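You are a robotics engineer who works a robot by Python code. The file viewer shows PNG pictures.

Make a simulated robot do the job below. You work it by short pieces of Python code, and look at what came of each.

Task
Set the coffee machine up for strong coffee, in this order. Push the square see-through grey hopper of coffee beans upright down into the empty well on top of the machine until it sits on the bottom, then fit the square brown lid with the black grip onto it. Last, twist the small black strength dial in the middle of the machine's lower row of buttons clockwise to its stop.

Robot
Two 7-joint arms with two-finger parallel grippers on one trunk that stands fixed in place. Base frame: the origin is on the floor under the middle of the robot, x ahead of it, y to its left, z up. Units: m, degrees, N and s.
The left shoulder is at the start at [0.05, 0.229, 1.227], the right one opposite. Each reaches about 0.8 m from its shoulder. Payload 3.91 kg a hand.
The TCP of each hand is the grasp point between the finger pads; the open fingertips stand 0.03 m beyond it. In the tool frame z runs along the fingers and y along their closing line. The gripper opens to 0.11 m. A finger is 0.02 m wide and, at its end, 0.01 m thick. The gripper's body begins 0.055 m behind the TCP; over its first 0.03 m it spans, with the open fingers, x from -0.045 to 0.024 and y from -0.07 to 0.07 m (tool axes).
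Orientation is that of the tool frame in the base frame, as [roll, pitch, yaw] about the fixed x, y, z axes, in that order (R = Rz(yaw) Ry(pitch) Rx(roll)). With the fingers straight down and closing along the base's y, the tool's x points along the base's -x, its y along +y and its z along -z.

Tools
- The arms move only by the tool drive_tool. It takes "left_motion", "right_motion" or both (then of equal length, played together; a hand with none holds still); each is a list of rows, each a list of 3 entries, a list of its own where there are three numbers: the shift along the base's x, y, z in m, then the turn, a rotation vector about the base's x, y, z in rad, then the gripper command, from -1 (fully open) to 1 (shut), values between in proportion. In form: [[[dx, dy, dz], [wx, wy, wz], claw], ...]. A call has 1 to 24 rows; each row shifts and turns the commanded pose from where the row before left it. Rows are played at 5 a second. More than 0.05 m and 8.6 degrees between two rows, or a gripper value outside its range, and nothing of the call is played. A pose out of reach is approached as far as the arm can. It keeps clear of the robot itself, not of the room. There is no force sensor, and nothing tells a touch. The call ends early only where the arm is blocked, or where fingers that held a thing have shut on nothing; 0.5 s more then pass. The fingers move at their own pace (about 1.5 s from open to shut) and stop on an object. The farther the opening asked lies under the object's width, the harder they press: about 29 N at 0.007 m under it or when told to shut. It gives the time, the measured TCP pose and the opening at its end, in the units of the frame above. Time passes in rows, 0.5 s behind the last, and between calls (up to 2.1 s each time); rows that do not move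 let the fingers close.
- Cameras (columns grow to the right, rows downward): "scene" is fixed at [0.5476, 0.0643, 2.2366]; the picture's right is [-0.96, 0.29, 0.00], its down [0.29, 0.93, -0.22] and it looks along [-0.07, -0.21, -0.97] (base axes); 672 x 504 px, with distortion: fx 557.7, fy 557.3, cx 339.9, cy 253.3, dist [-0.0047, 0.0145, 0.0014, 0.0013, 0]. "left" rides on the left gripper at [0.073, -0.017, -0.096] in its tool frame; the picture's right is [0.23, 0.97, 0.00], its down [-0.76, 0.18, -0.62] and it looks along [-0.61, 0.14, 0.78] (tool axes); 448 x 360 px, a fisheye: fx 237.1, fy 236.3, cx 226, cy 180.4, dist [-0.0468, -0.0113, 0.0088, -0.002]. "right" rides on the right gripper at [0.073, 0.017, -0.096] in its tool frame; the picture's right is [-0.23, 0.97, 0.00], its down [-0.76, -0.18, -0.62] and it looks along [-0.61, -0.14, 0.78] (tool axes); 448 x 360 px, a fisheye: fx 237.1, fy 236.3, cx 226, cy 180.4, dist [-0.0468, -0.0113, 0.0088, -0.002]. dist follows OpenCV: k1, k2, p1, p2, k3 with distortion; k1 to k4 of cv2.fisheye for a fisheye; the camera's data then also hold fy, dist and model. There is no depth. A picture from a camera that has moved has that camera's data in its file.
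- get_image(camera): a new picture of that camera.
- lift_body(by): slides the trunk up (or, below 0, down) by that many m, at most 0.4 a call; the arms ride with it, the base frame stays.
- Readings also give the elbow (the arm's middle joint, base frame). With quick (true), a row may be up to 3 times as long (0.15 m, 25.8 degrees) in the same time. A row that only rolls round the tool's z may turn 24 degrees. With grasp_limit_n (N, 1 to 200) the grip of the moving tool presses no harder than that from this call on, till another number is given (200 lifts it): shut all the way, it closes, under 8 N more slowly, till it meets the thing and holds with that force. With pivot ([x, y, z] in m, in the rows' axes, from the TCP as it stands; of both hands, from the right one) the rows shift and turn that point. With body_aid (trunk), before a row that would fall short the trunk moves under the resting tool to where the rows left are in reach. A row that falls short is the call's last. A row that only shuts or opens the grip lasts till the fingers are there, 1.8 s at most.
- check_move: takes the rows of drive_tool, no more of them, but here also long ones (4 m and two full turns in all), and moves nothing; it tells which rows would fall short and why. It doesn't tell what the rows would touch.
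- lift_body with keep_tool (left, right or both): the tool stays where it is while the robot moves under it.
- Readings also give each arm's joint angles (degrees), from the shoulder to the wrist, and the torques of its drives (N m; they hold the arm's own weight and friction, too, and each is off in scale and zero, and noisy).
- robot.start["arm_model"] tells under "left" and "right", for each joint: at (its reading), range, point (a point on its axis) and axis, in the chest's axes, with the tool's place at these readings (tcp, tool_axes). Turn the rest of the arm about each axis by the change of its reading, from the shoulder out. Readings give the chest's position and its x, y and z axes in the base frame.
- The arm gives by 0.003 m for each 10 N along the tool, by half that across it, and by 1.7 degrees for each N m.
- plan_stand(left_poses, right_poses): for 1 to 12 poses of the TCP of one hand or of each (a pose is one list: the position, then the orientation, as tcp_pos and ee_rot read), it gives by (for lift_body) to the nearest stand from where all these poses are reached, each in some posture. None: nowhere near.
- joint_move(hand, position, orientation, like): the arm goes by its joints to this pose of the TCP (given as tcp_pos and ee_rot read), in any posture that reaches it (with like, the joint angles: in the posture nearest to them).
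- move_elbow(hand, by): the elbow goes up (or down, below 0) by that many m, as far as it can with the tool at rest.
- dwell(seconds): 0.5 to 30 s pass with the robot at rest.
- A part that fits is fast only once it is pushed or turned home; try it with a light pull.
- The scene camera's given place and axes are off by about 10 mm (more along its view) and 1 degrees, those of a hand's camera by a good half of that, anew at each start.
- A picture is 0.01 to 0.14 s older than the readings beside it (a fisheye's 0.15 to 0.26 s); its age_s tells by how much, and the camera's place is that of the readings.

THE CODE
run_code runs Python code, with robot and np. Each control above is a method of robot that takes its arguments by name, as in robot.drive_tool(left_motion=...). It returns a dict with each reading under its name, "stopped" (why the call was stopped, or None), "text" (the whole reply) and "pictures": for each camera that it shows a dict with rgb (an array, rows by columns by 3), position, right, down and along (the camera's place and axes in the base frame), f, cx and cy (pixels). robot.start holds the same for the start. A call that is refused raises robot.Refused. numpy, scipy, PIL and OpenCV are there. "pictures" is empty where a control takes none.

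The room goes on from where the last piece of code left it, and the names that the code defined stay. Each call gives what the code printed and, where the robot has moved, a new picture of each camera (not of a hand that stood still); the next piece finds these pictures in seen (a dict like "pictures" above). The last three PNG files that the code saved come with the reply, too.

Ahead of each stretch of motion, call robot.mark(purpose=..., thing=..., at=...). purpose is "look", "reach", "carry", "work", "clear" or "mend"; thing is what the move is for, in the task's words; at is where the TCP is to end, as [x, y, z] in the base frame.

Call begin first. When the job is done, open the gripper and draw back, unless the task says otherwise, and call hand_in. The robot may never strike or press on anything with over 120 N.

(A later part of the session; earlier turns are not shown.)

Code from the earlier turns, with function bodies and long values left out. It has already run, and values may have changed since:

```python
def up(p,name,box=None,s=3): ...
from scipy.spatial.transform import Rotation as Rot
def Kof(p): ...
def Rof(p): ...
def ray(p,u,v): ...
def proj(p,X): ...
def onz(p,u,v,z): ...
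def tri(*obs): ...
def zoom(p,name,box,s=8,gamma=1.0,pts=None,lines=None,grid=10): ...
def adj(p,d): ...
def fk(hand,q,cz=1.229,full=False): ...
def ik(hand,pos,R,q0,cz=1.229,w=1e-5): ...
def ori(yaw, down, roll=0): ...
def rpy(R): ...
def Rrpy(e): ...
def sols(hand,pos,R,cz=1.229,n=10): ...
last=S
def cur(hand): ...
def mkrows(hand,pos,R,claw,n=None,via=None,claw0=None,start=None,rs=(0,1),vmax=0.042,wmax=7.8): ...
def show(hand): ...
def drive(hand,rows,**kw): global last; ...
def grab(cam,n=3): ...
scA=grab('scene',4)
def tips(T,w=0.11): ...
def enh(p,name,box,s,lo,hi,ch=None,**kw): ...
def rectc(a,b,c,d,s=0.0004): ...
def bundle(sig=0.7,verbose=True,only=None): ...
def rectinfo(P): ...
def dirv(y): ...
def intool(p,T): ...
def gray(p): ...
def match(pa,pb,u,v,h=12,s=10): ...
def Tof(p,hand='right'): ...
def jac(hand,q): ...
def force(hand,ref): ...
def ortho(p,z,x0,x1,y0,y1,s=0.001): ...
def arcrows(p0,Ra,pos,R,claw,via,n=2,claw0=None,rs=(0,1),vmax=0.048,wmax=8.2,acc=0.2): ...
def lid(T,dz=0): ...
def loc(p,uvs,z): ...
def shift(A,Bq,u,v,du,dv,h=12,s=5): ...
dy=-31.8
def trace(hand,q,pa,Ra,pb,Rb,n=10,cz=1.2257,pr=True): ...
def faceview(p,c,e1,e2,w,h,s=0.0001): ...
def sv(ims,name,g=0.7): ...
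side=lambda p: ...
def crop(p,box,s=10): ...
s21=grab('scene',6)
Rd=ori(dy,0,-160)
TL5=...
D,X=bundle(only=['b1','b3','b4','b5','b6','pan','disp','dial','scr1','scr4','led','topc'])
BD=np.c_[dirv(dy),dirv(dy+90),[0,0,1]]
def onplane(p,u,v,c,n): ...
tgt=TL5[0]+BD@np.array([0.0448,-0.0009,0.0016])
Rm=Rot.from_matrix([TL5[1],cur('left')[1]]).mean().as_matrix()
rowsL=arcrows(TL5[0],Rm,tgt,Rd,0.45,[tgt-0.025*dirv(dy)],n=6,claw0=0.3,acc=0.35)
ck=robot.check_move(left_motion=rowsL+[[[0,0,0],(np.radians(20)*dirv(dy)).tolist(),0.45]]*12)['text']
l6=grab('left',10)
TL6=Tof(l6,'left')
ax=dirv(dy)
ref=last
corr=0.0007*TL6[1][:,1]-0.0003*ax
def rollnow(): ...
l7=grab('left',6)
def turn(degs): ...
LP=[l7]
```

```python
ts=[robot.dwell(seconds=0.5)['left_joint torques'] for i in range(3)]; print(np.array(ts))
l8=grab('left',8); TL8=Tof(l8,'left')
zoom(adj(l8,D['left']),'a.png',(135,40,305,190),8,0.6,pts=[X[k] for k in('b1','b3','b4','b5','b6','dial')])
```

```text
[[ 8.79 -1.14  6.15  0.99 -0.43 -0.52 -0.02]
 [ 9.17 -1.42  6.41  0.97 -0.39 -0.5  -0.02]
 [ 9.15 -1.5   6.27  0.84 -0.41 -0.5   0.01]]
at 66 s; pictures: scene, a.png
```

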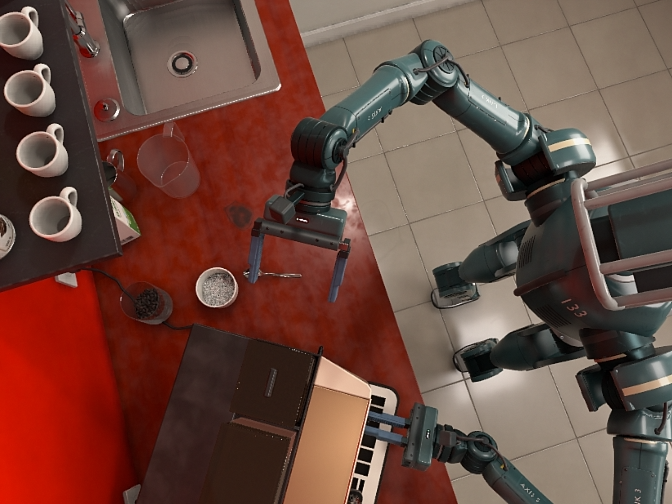

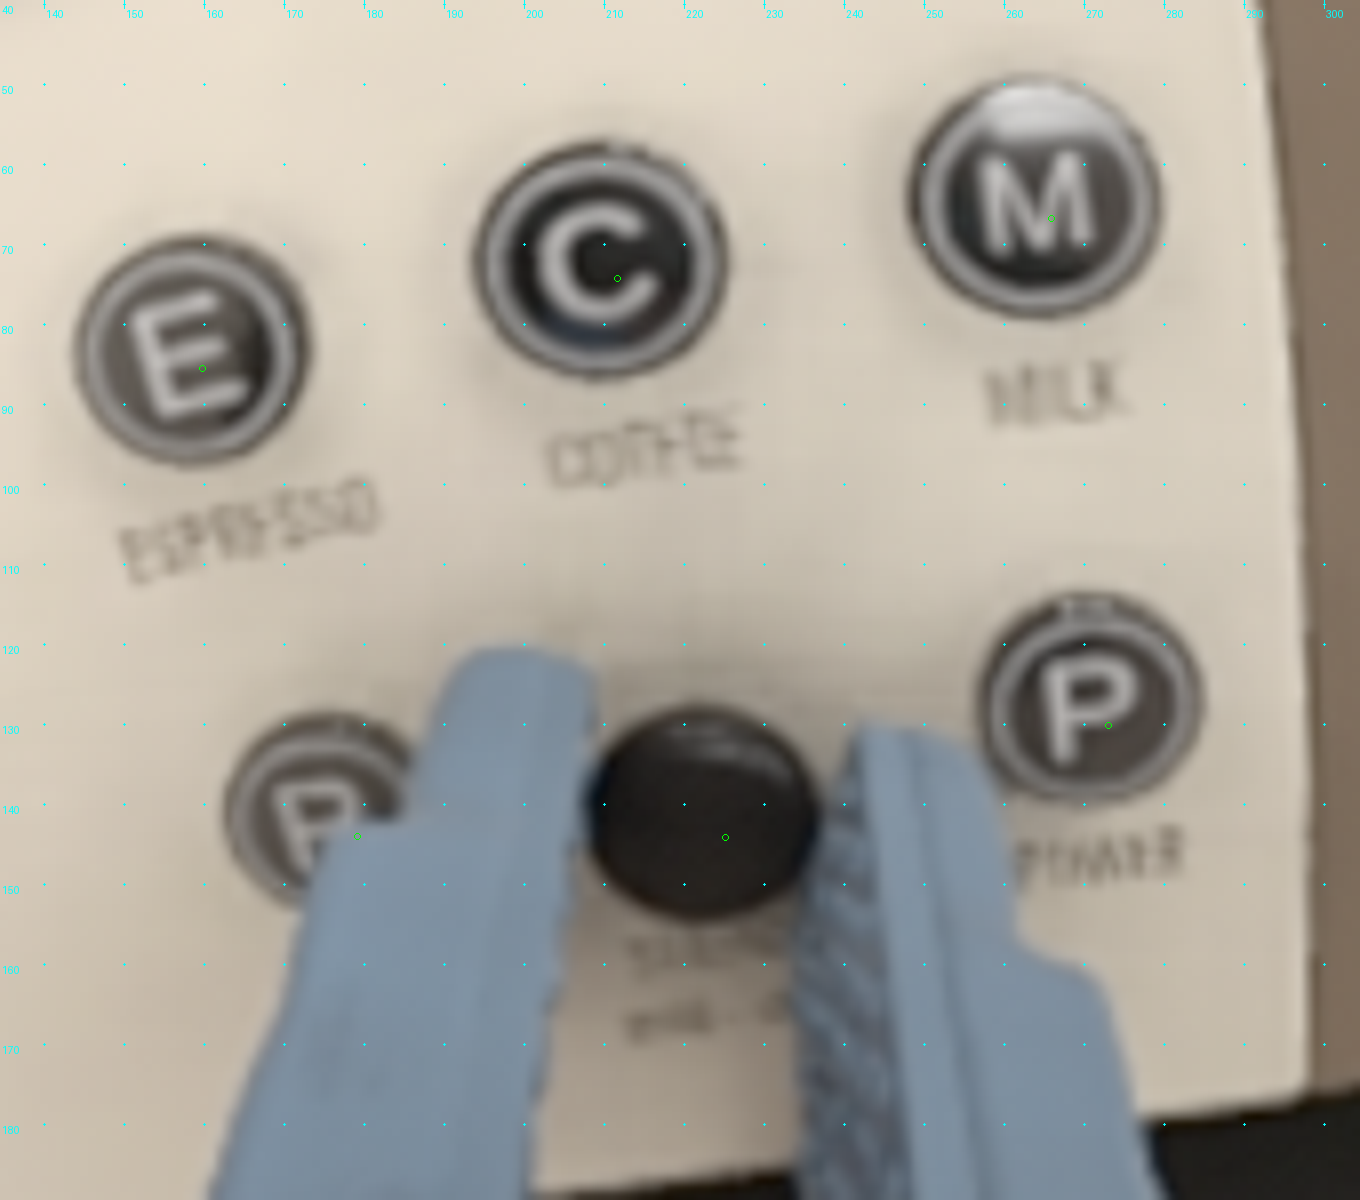

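```python
c=(0.0013*ax+0.0008*TL8[1][:,0])/2
drive('left',[[c.tolist(),(np.radians(a)*ax).tolist(),1] for a in (6,9)],grasp_limit_n=24)
print('roll',round(rollnow(),1),'F',force('left',ref),'off',(cur('left')[0]-tgt)@BD)
print(robot.dwell(seconds=0.5)['left_joint torques'])
l9=grab('left',4); zoom(adj(l9,D['left']),'a.png',(175,100,275,190),8,0.6)
```

```text
t 66.5 stop None | pos [0.5001, 0.1603, 1.1315] rot [-90.4, -52.4, -121.8] w 0.0177 
 q [102.0, 64.3, -124.1, 127.3, -41.1, -37.2, -90.6] tau [9.87, -2.02, 6.7, 0.61, -0.69, -0.37, -0.23] elbow [0.2001, 0.5005, 1.2458] chest [0.0008, 0.0014, 1.2258]
roll 37.6 F [-8.8829  6.9426  0.4845] off [-0.0011  0.0002  0.0012]
[9.77, -2.06, 6.97, 0.82, -0.66, -0.48, -0.21]
at 67 s; pictures: scene, left, a.png
```

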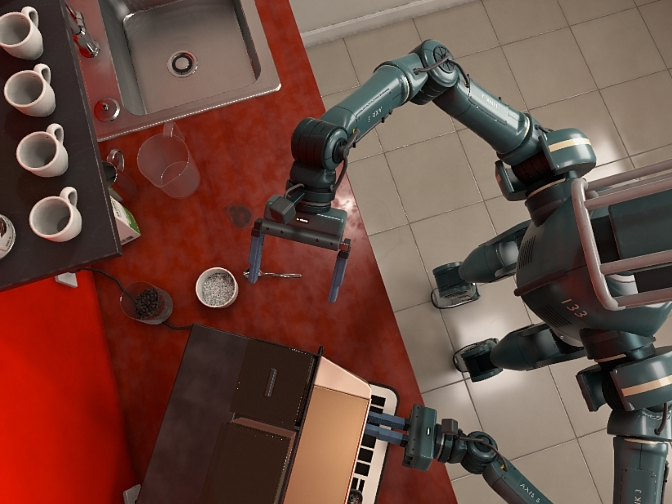

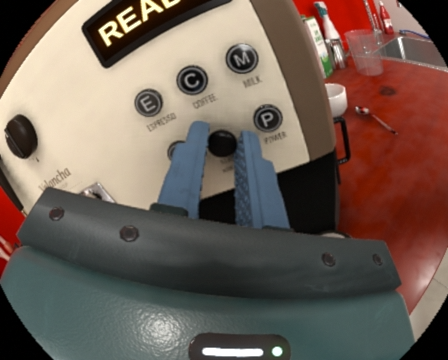

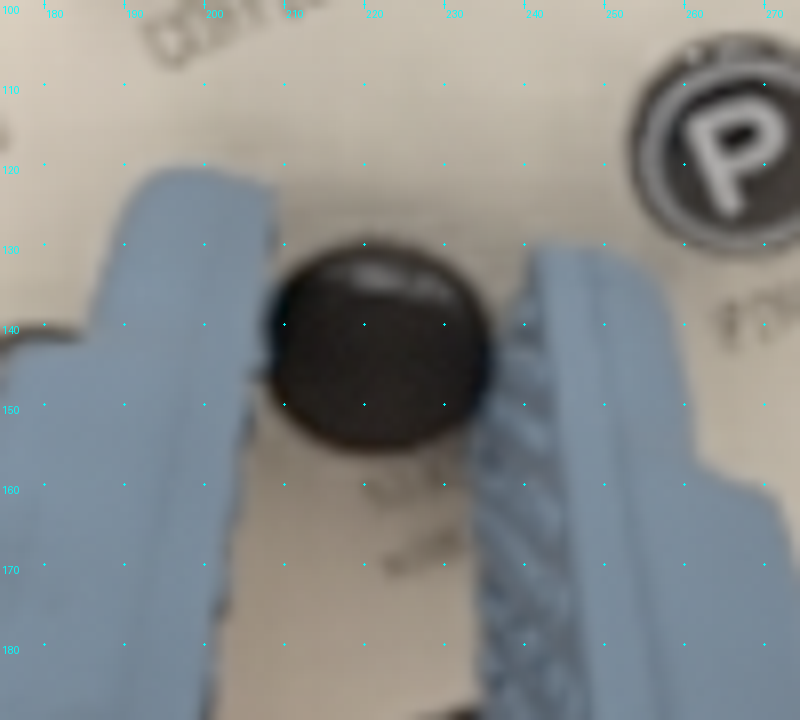

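```python
p,R=cur('left'); backL=p-0.075*ax
robot.mark(purpose='clear',thing='strength dial',at=backL.tolist())
rowsL=[[[0,0,0],[0,0,0],0.4]]+arcrows(p,R,backL,R,-1,[],n=7,claw0=0.4,acc=0.35)
ck=robot.check_move(left_motion=rowsL)['text']; print(ck)
if 'every row is in reach' in ck: drive('left',rowsL)
l10=grab('left',6); r22=grab('right',4); s22=grab('scene',4)
zoom(l10,'a.png',(0,0,448,360),3,0.8,grid=0)
dif=np.abs(s22['rgb']-scA['rgb']).max(2); sv([np.hstack([s22['rgb'],np.repeat(np.clip(dif*3,0,255)[...,None],3,2)])],'b.png',0.9)
print([match(s21,s22,*uv,h=9,s=4).round(2) for uv in [(270,382),(232,412),(314,356)]],[match(scA,s22,*uv,h=12,s=4).round(2) for uv in [(194,326),(217,287),(255,273),(165,160),(147,303),(345,368)]])
zoom(r22,'c.png',(40,0,360,220),4,0.6,grid=0)
```

```text
every row is in reach
t 69.3 stop None | pos [0.437, 0.1987, 1.1326] rot [-89.9, -52.1, -122.2] w 0.1098 
 q [99.1, 81.9, -122.9, 138.4, -47.2, -31.0, -94.2] tau [5.53, -0.74, 5.48, 1.88, -0.4, -0.5, 0.02] elbow [0.112, 0.5329, 1.2215] chest [-0.0004, 0.0005, 1.224]
[array([0.02, 0.01, 1.  ]), array([0.02, 0.  , 1.  ]), array([0.01, 0.02, 1.  ])] [array([-0.  , -0.01,  0.99]), array([0.01, 0.01, 0.91]), array([-0.05,  0.02,  0.55]), array([0.01, 0.01, 0.98]), array([ 0.  , -0.  ,  0.97]), array([ 0.11, -0.05,  1.  ])]
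at 69 s; pictures: scene, left, a.png, b.png, c.png
```

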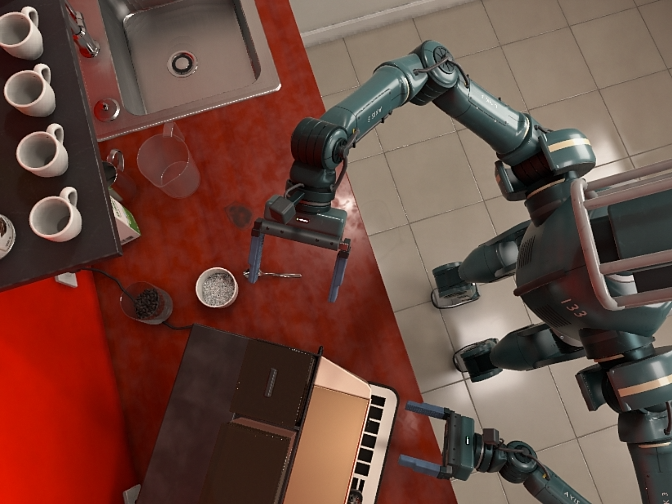

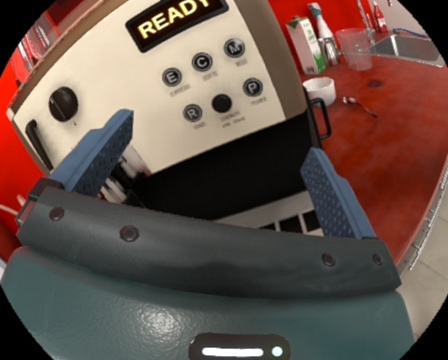

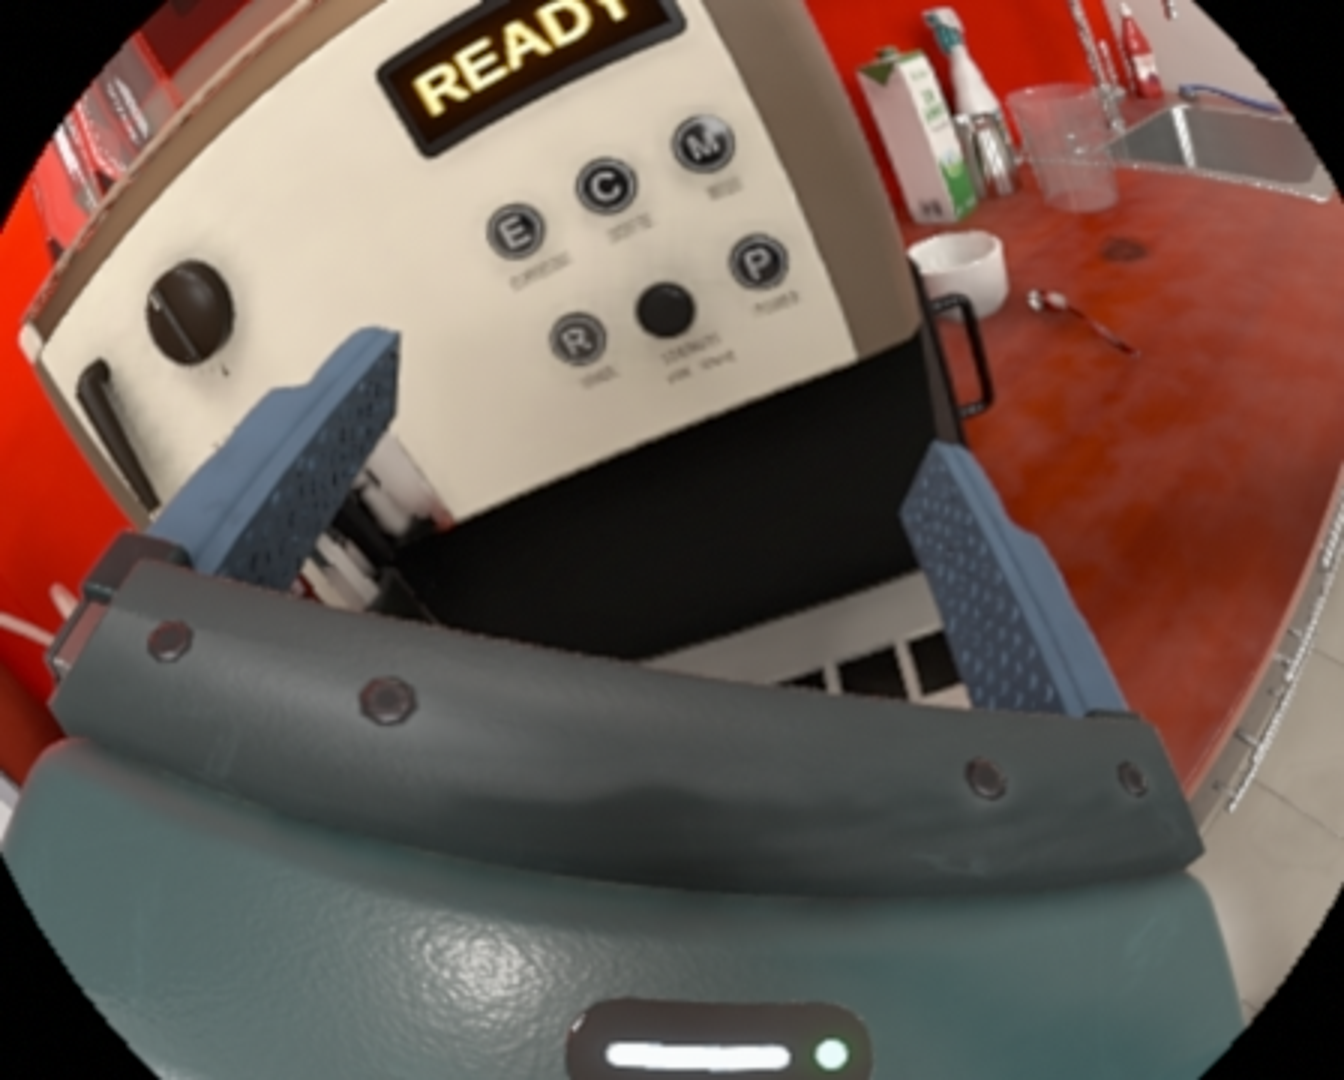

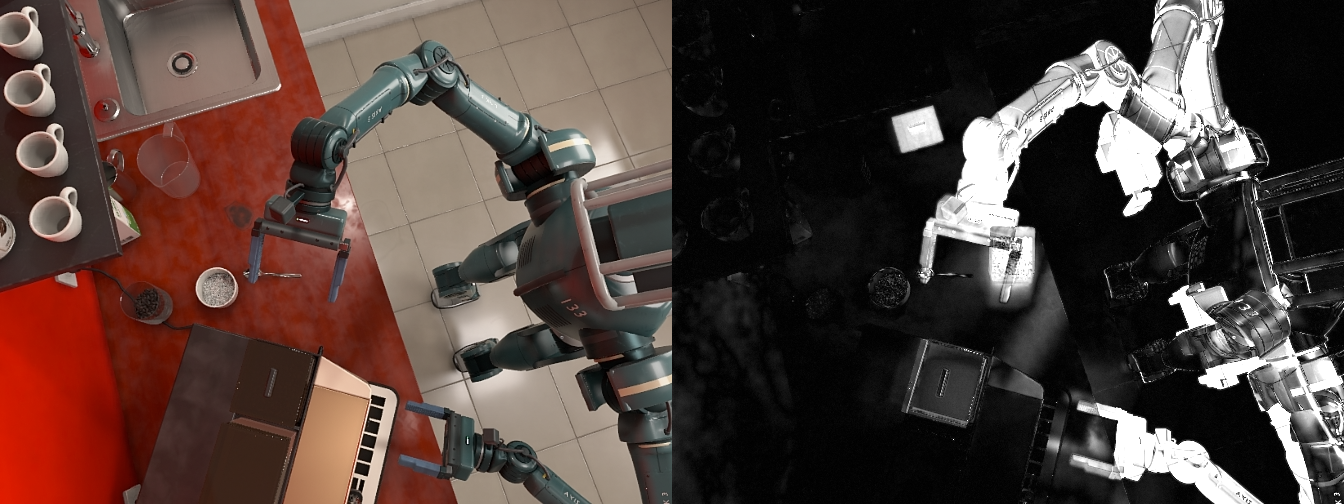

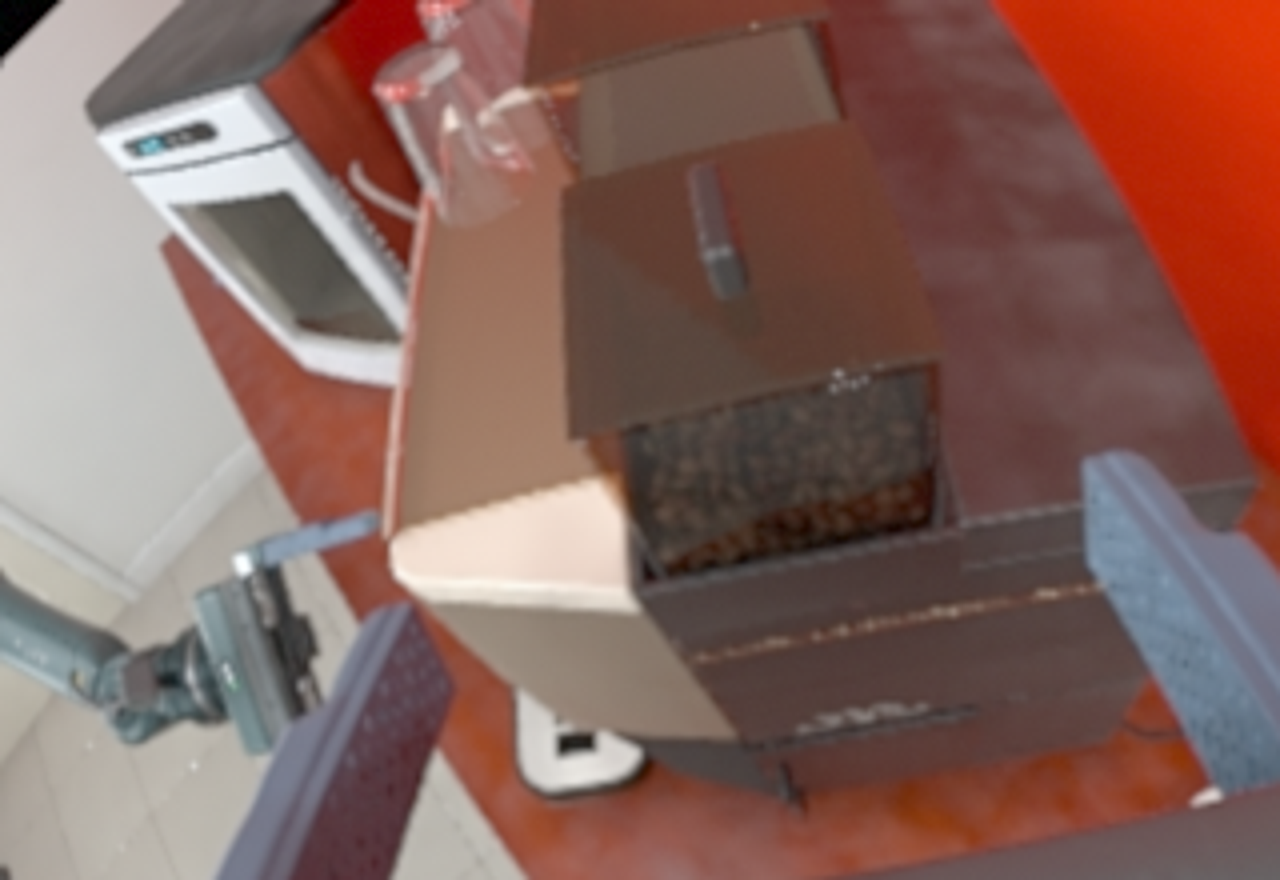

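Request:
hand_in()

```text
Handed in.
```

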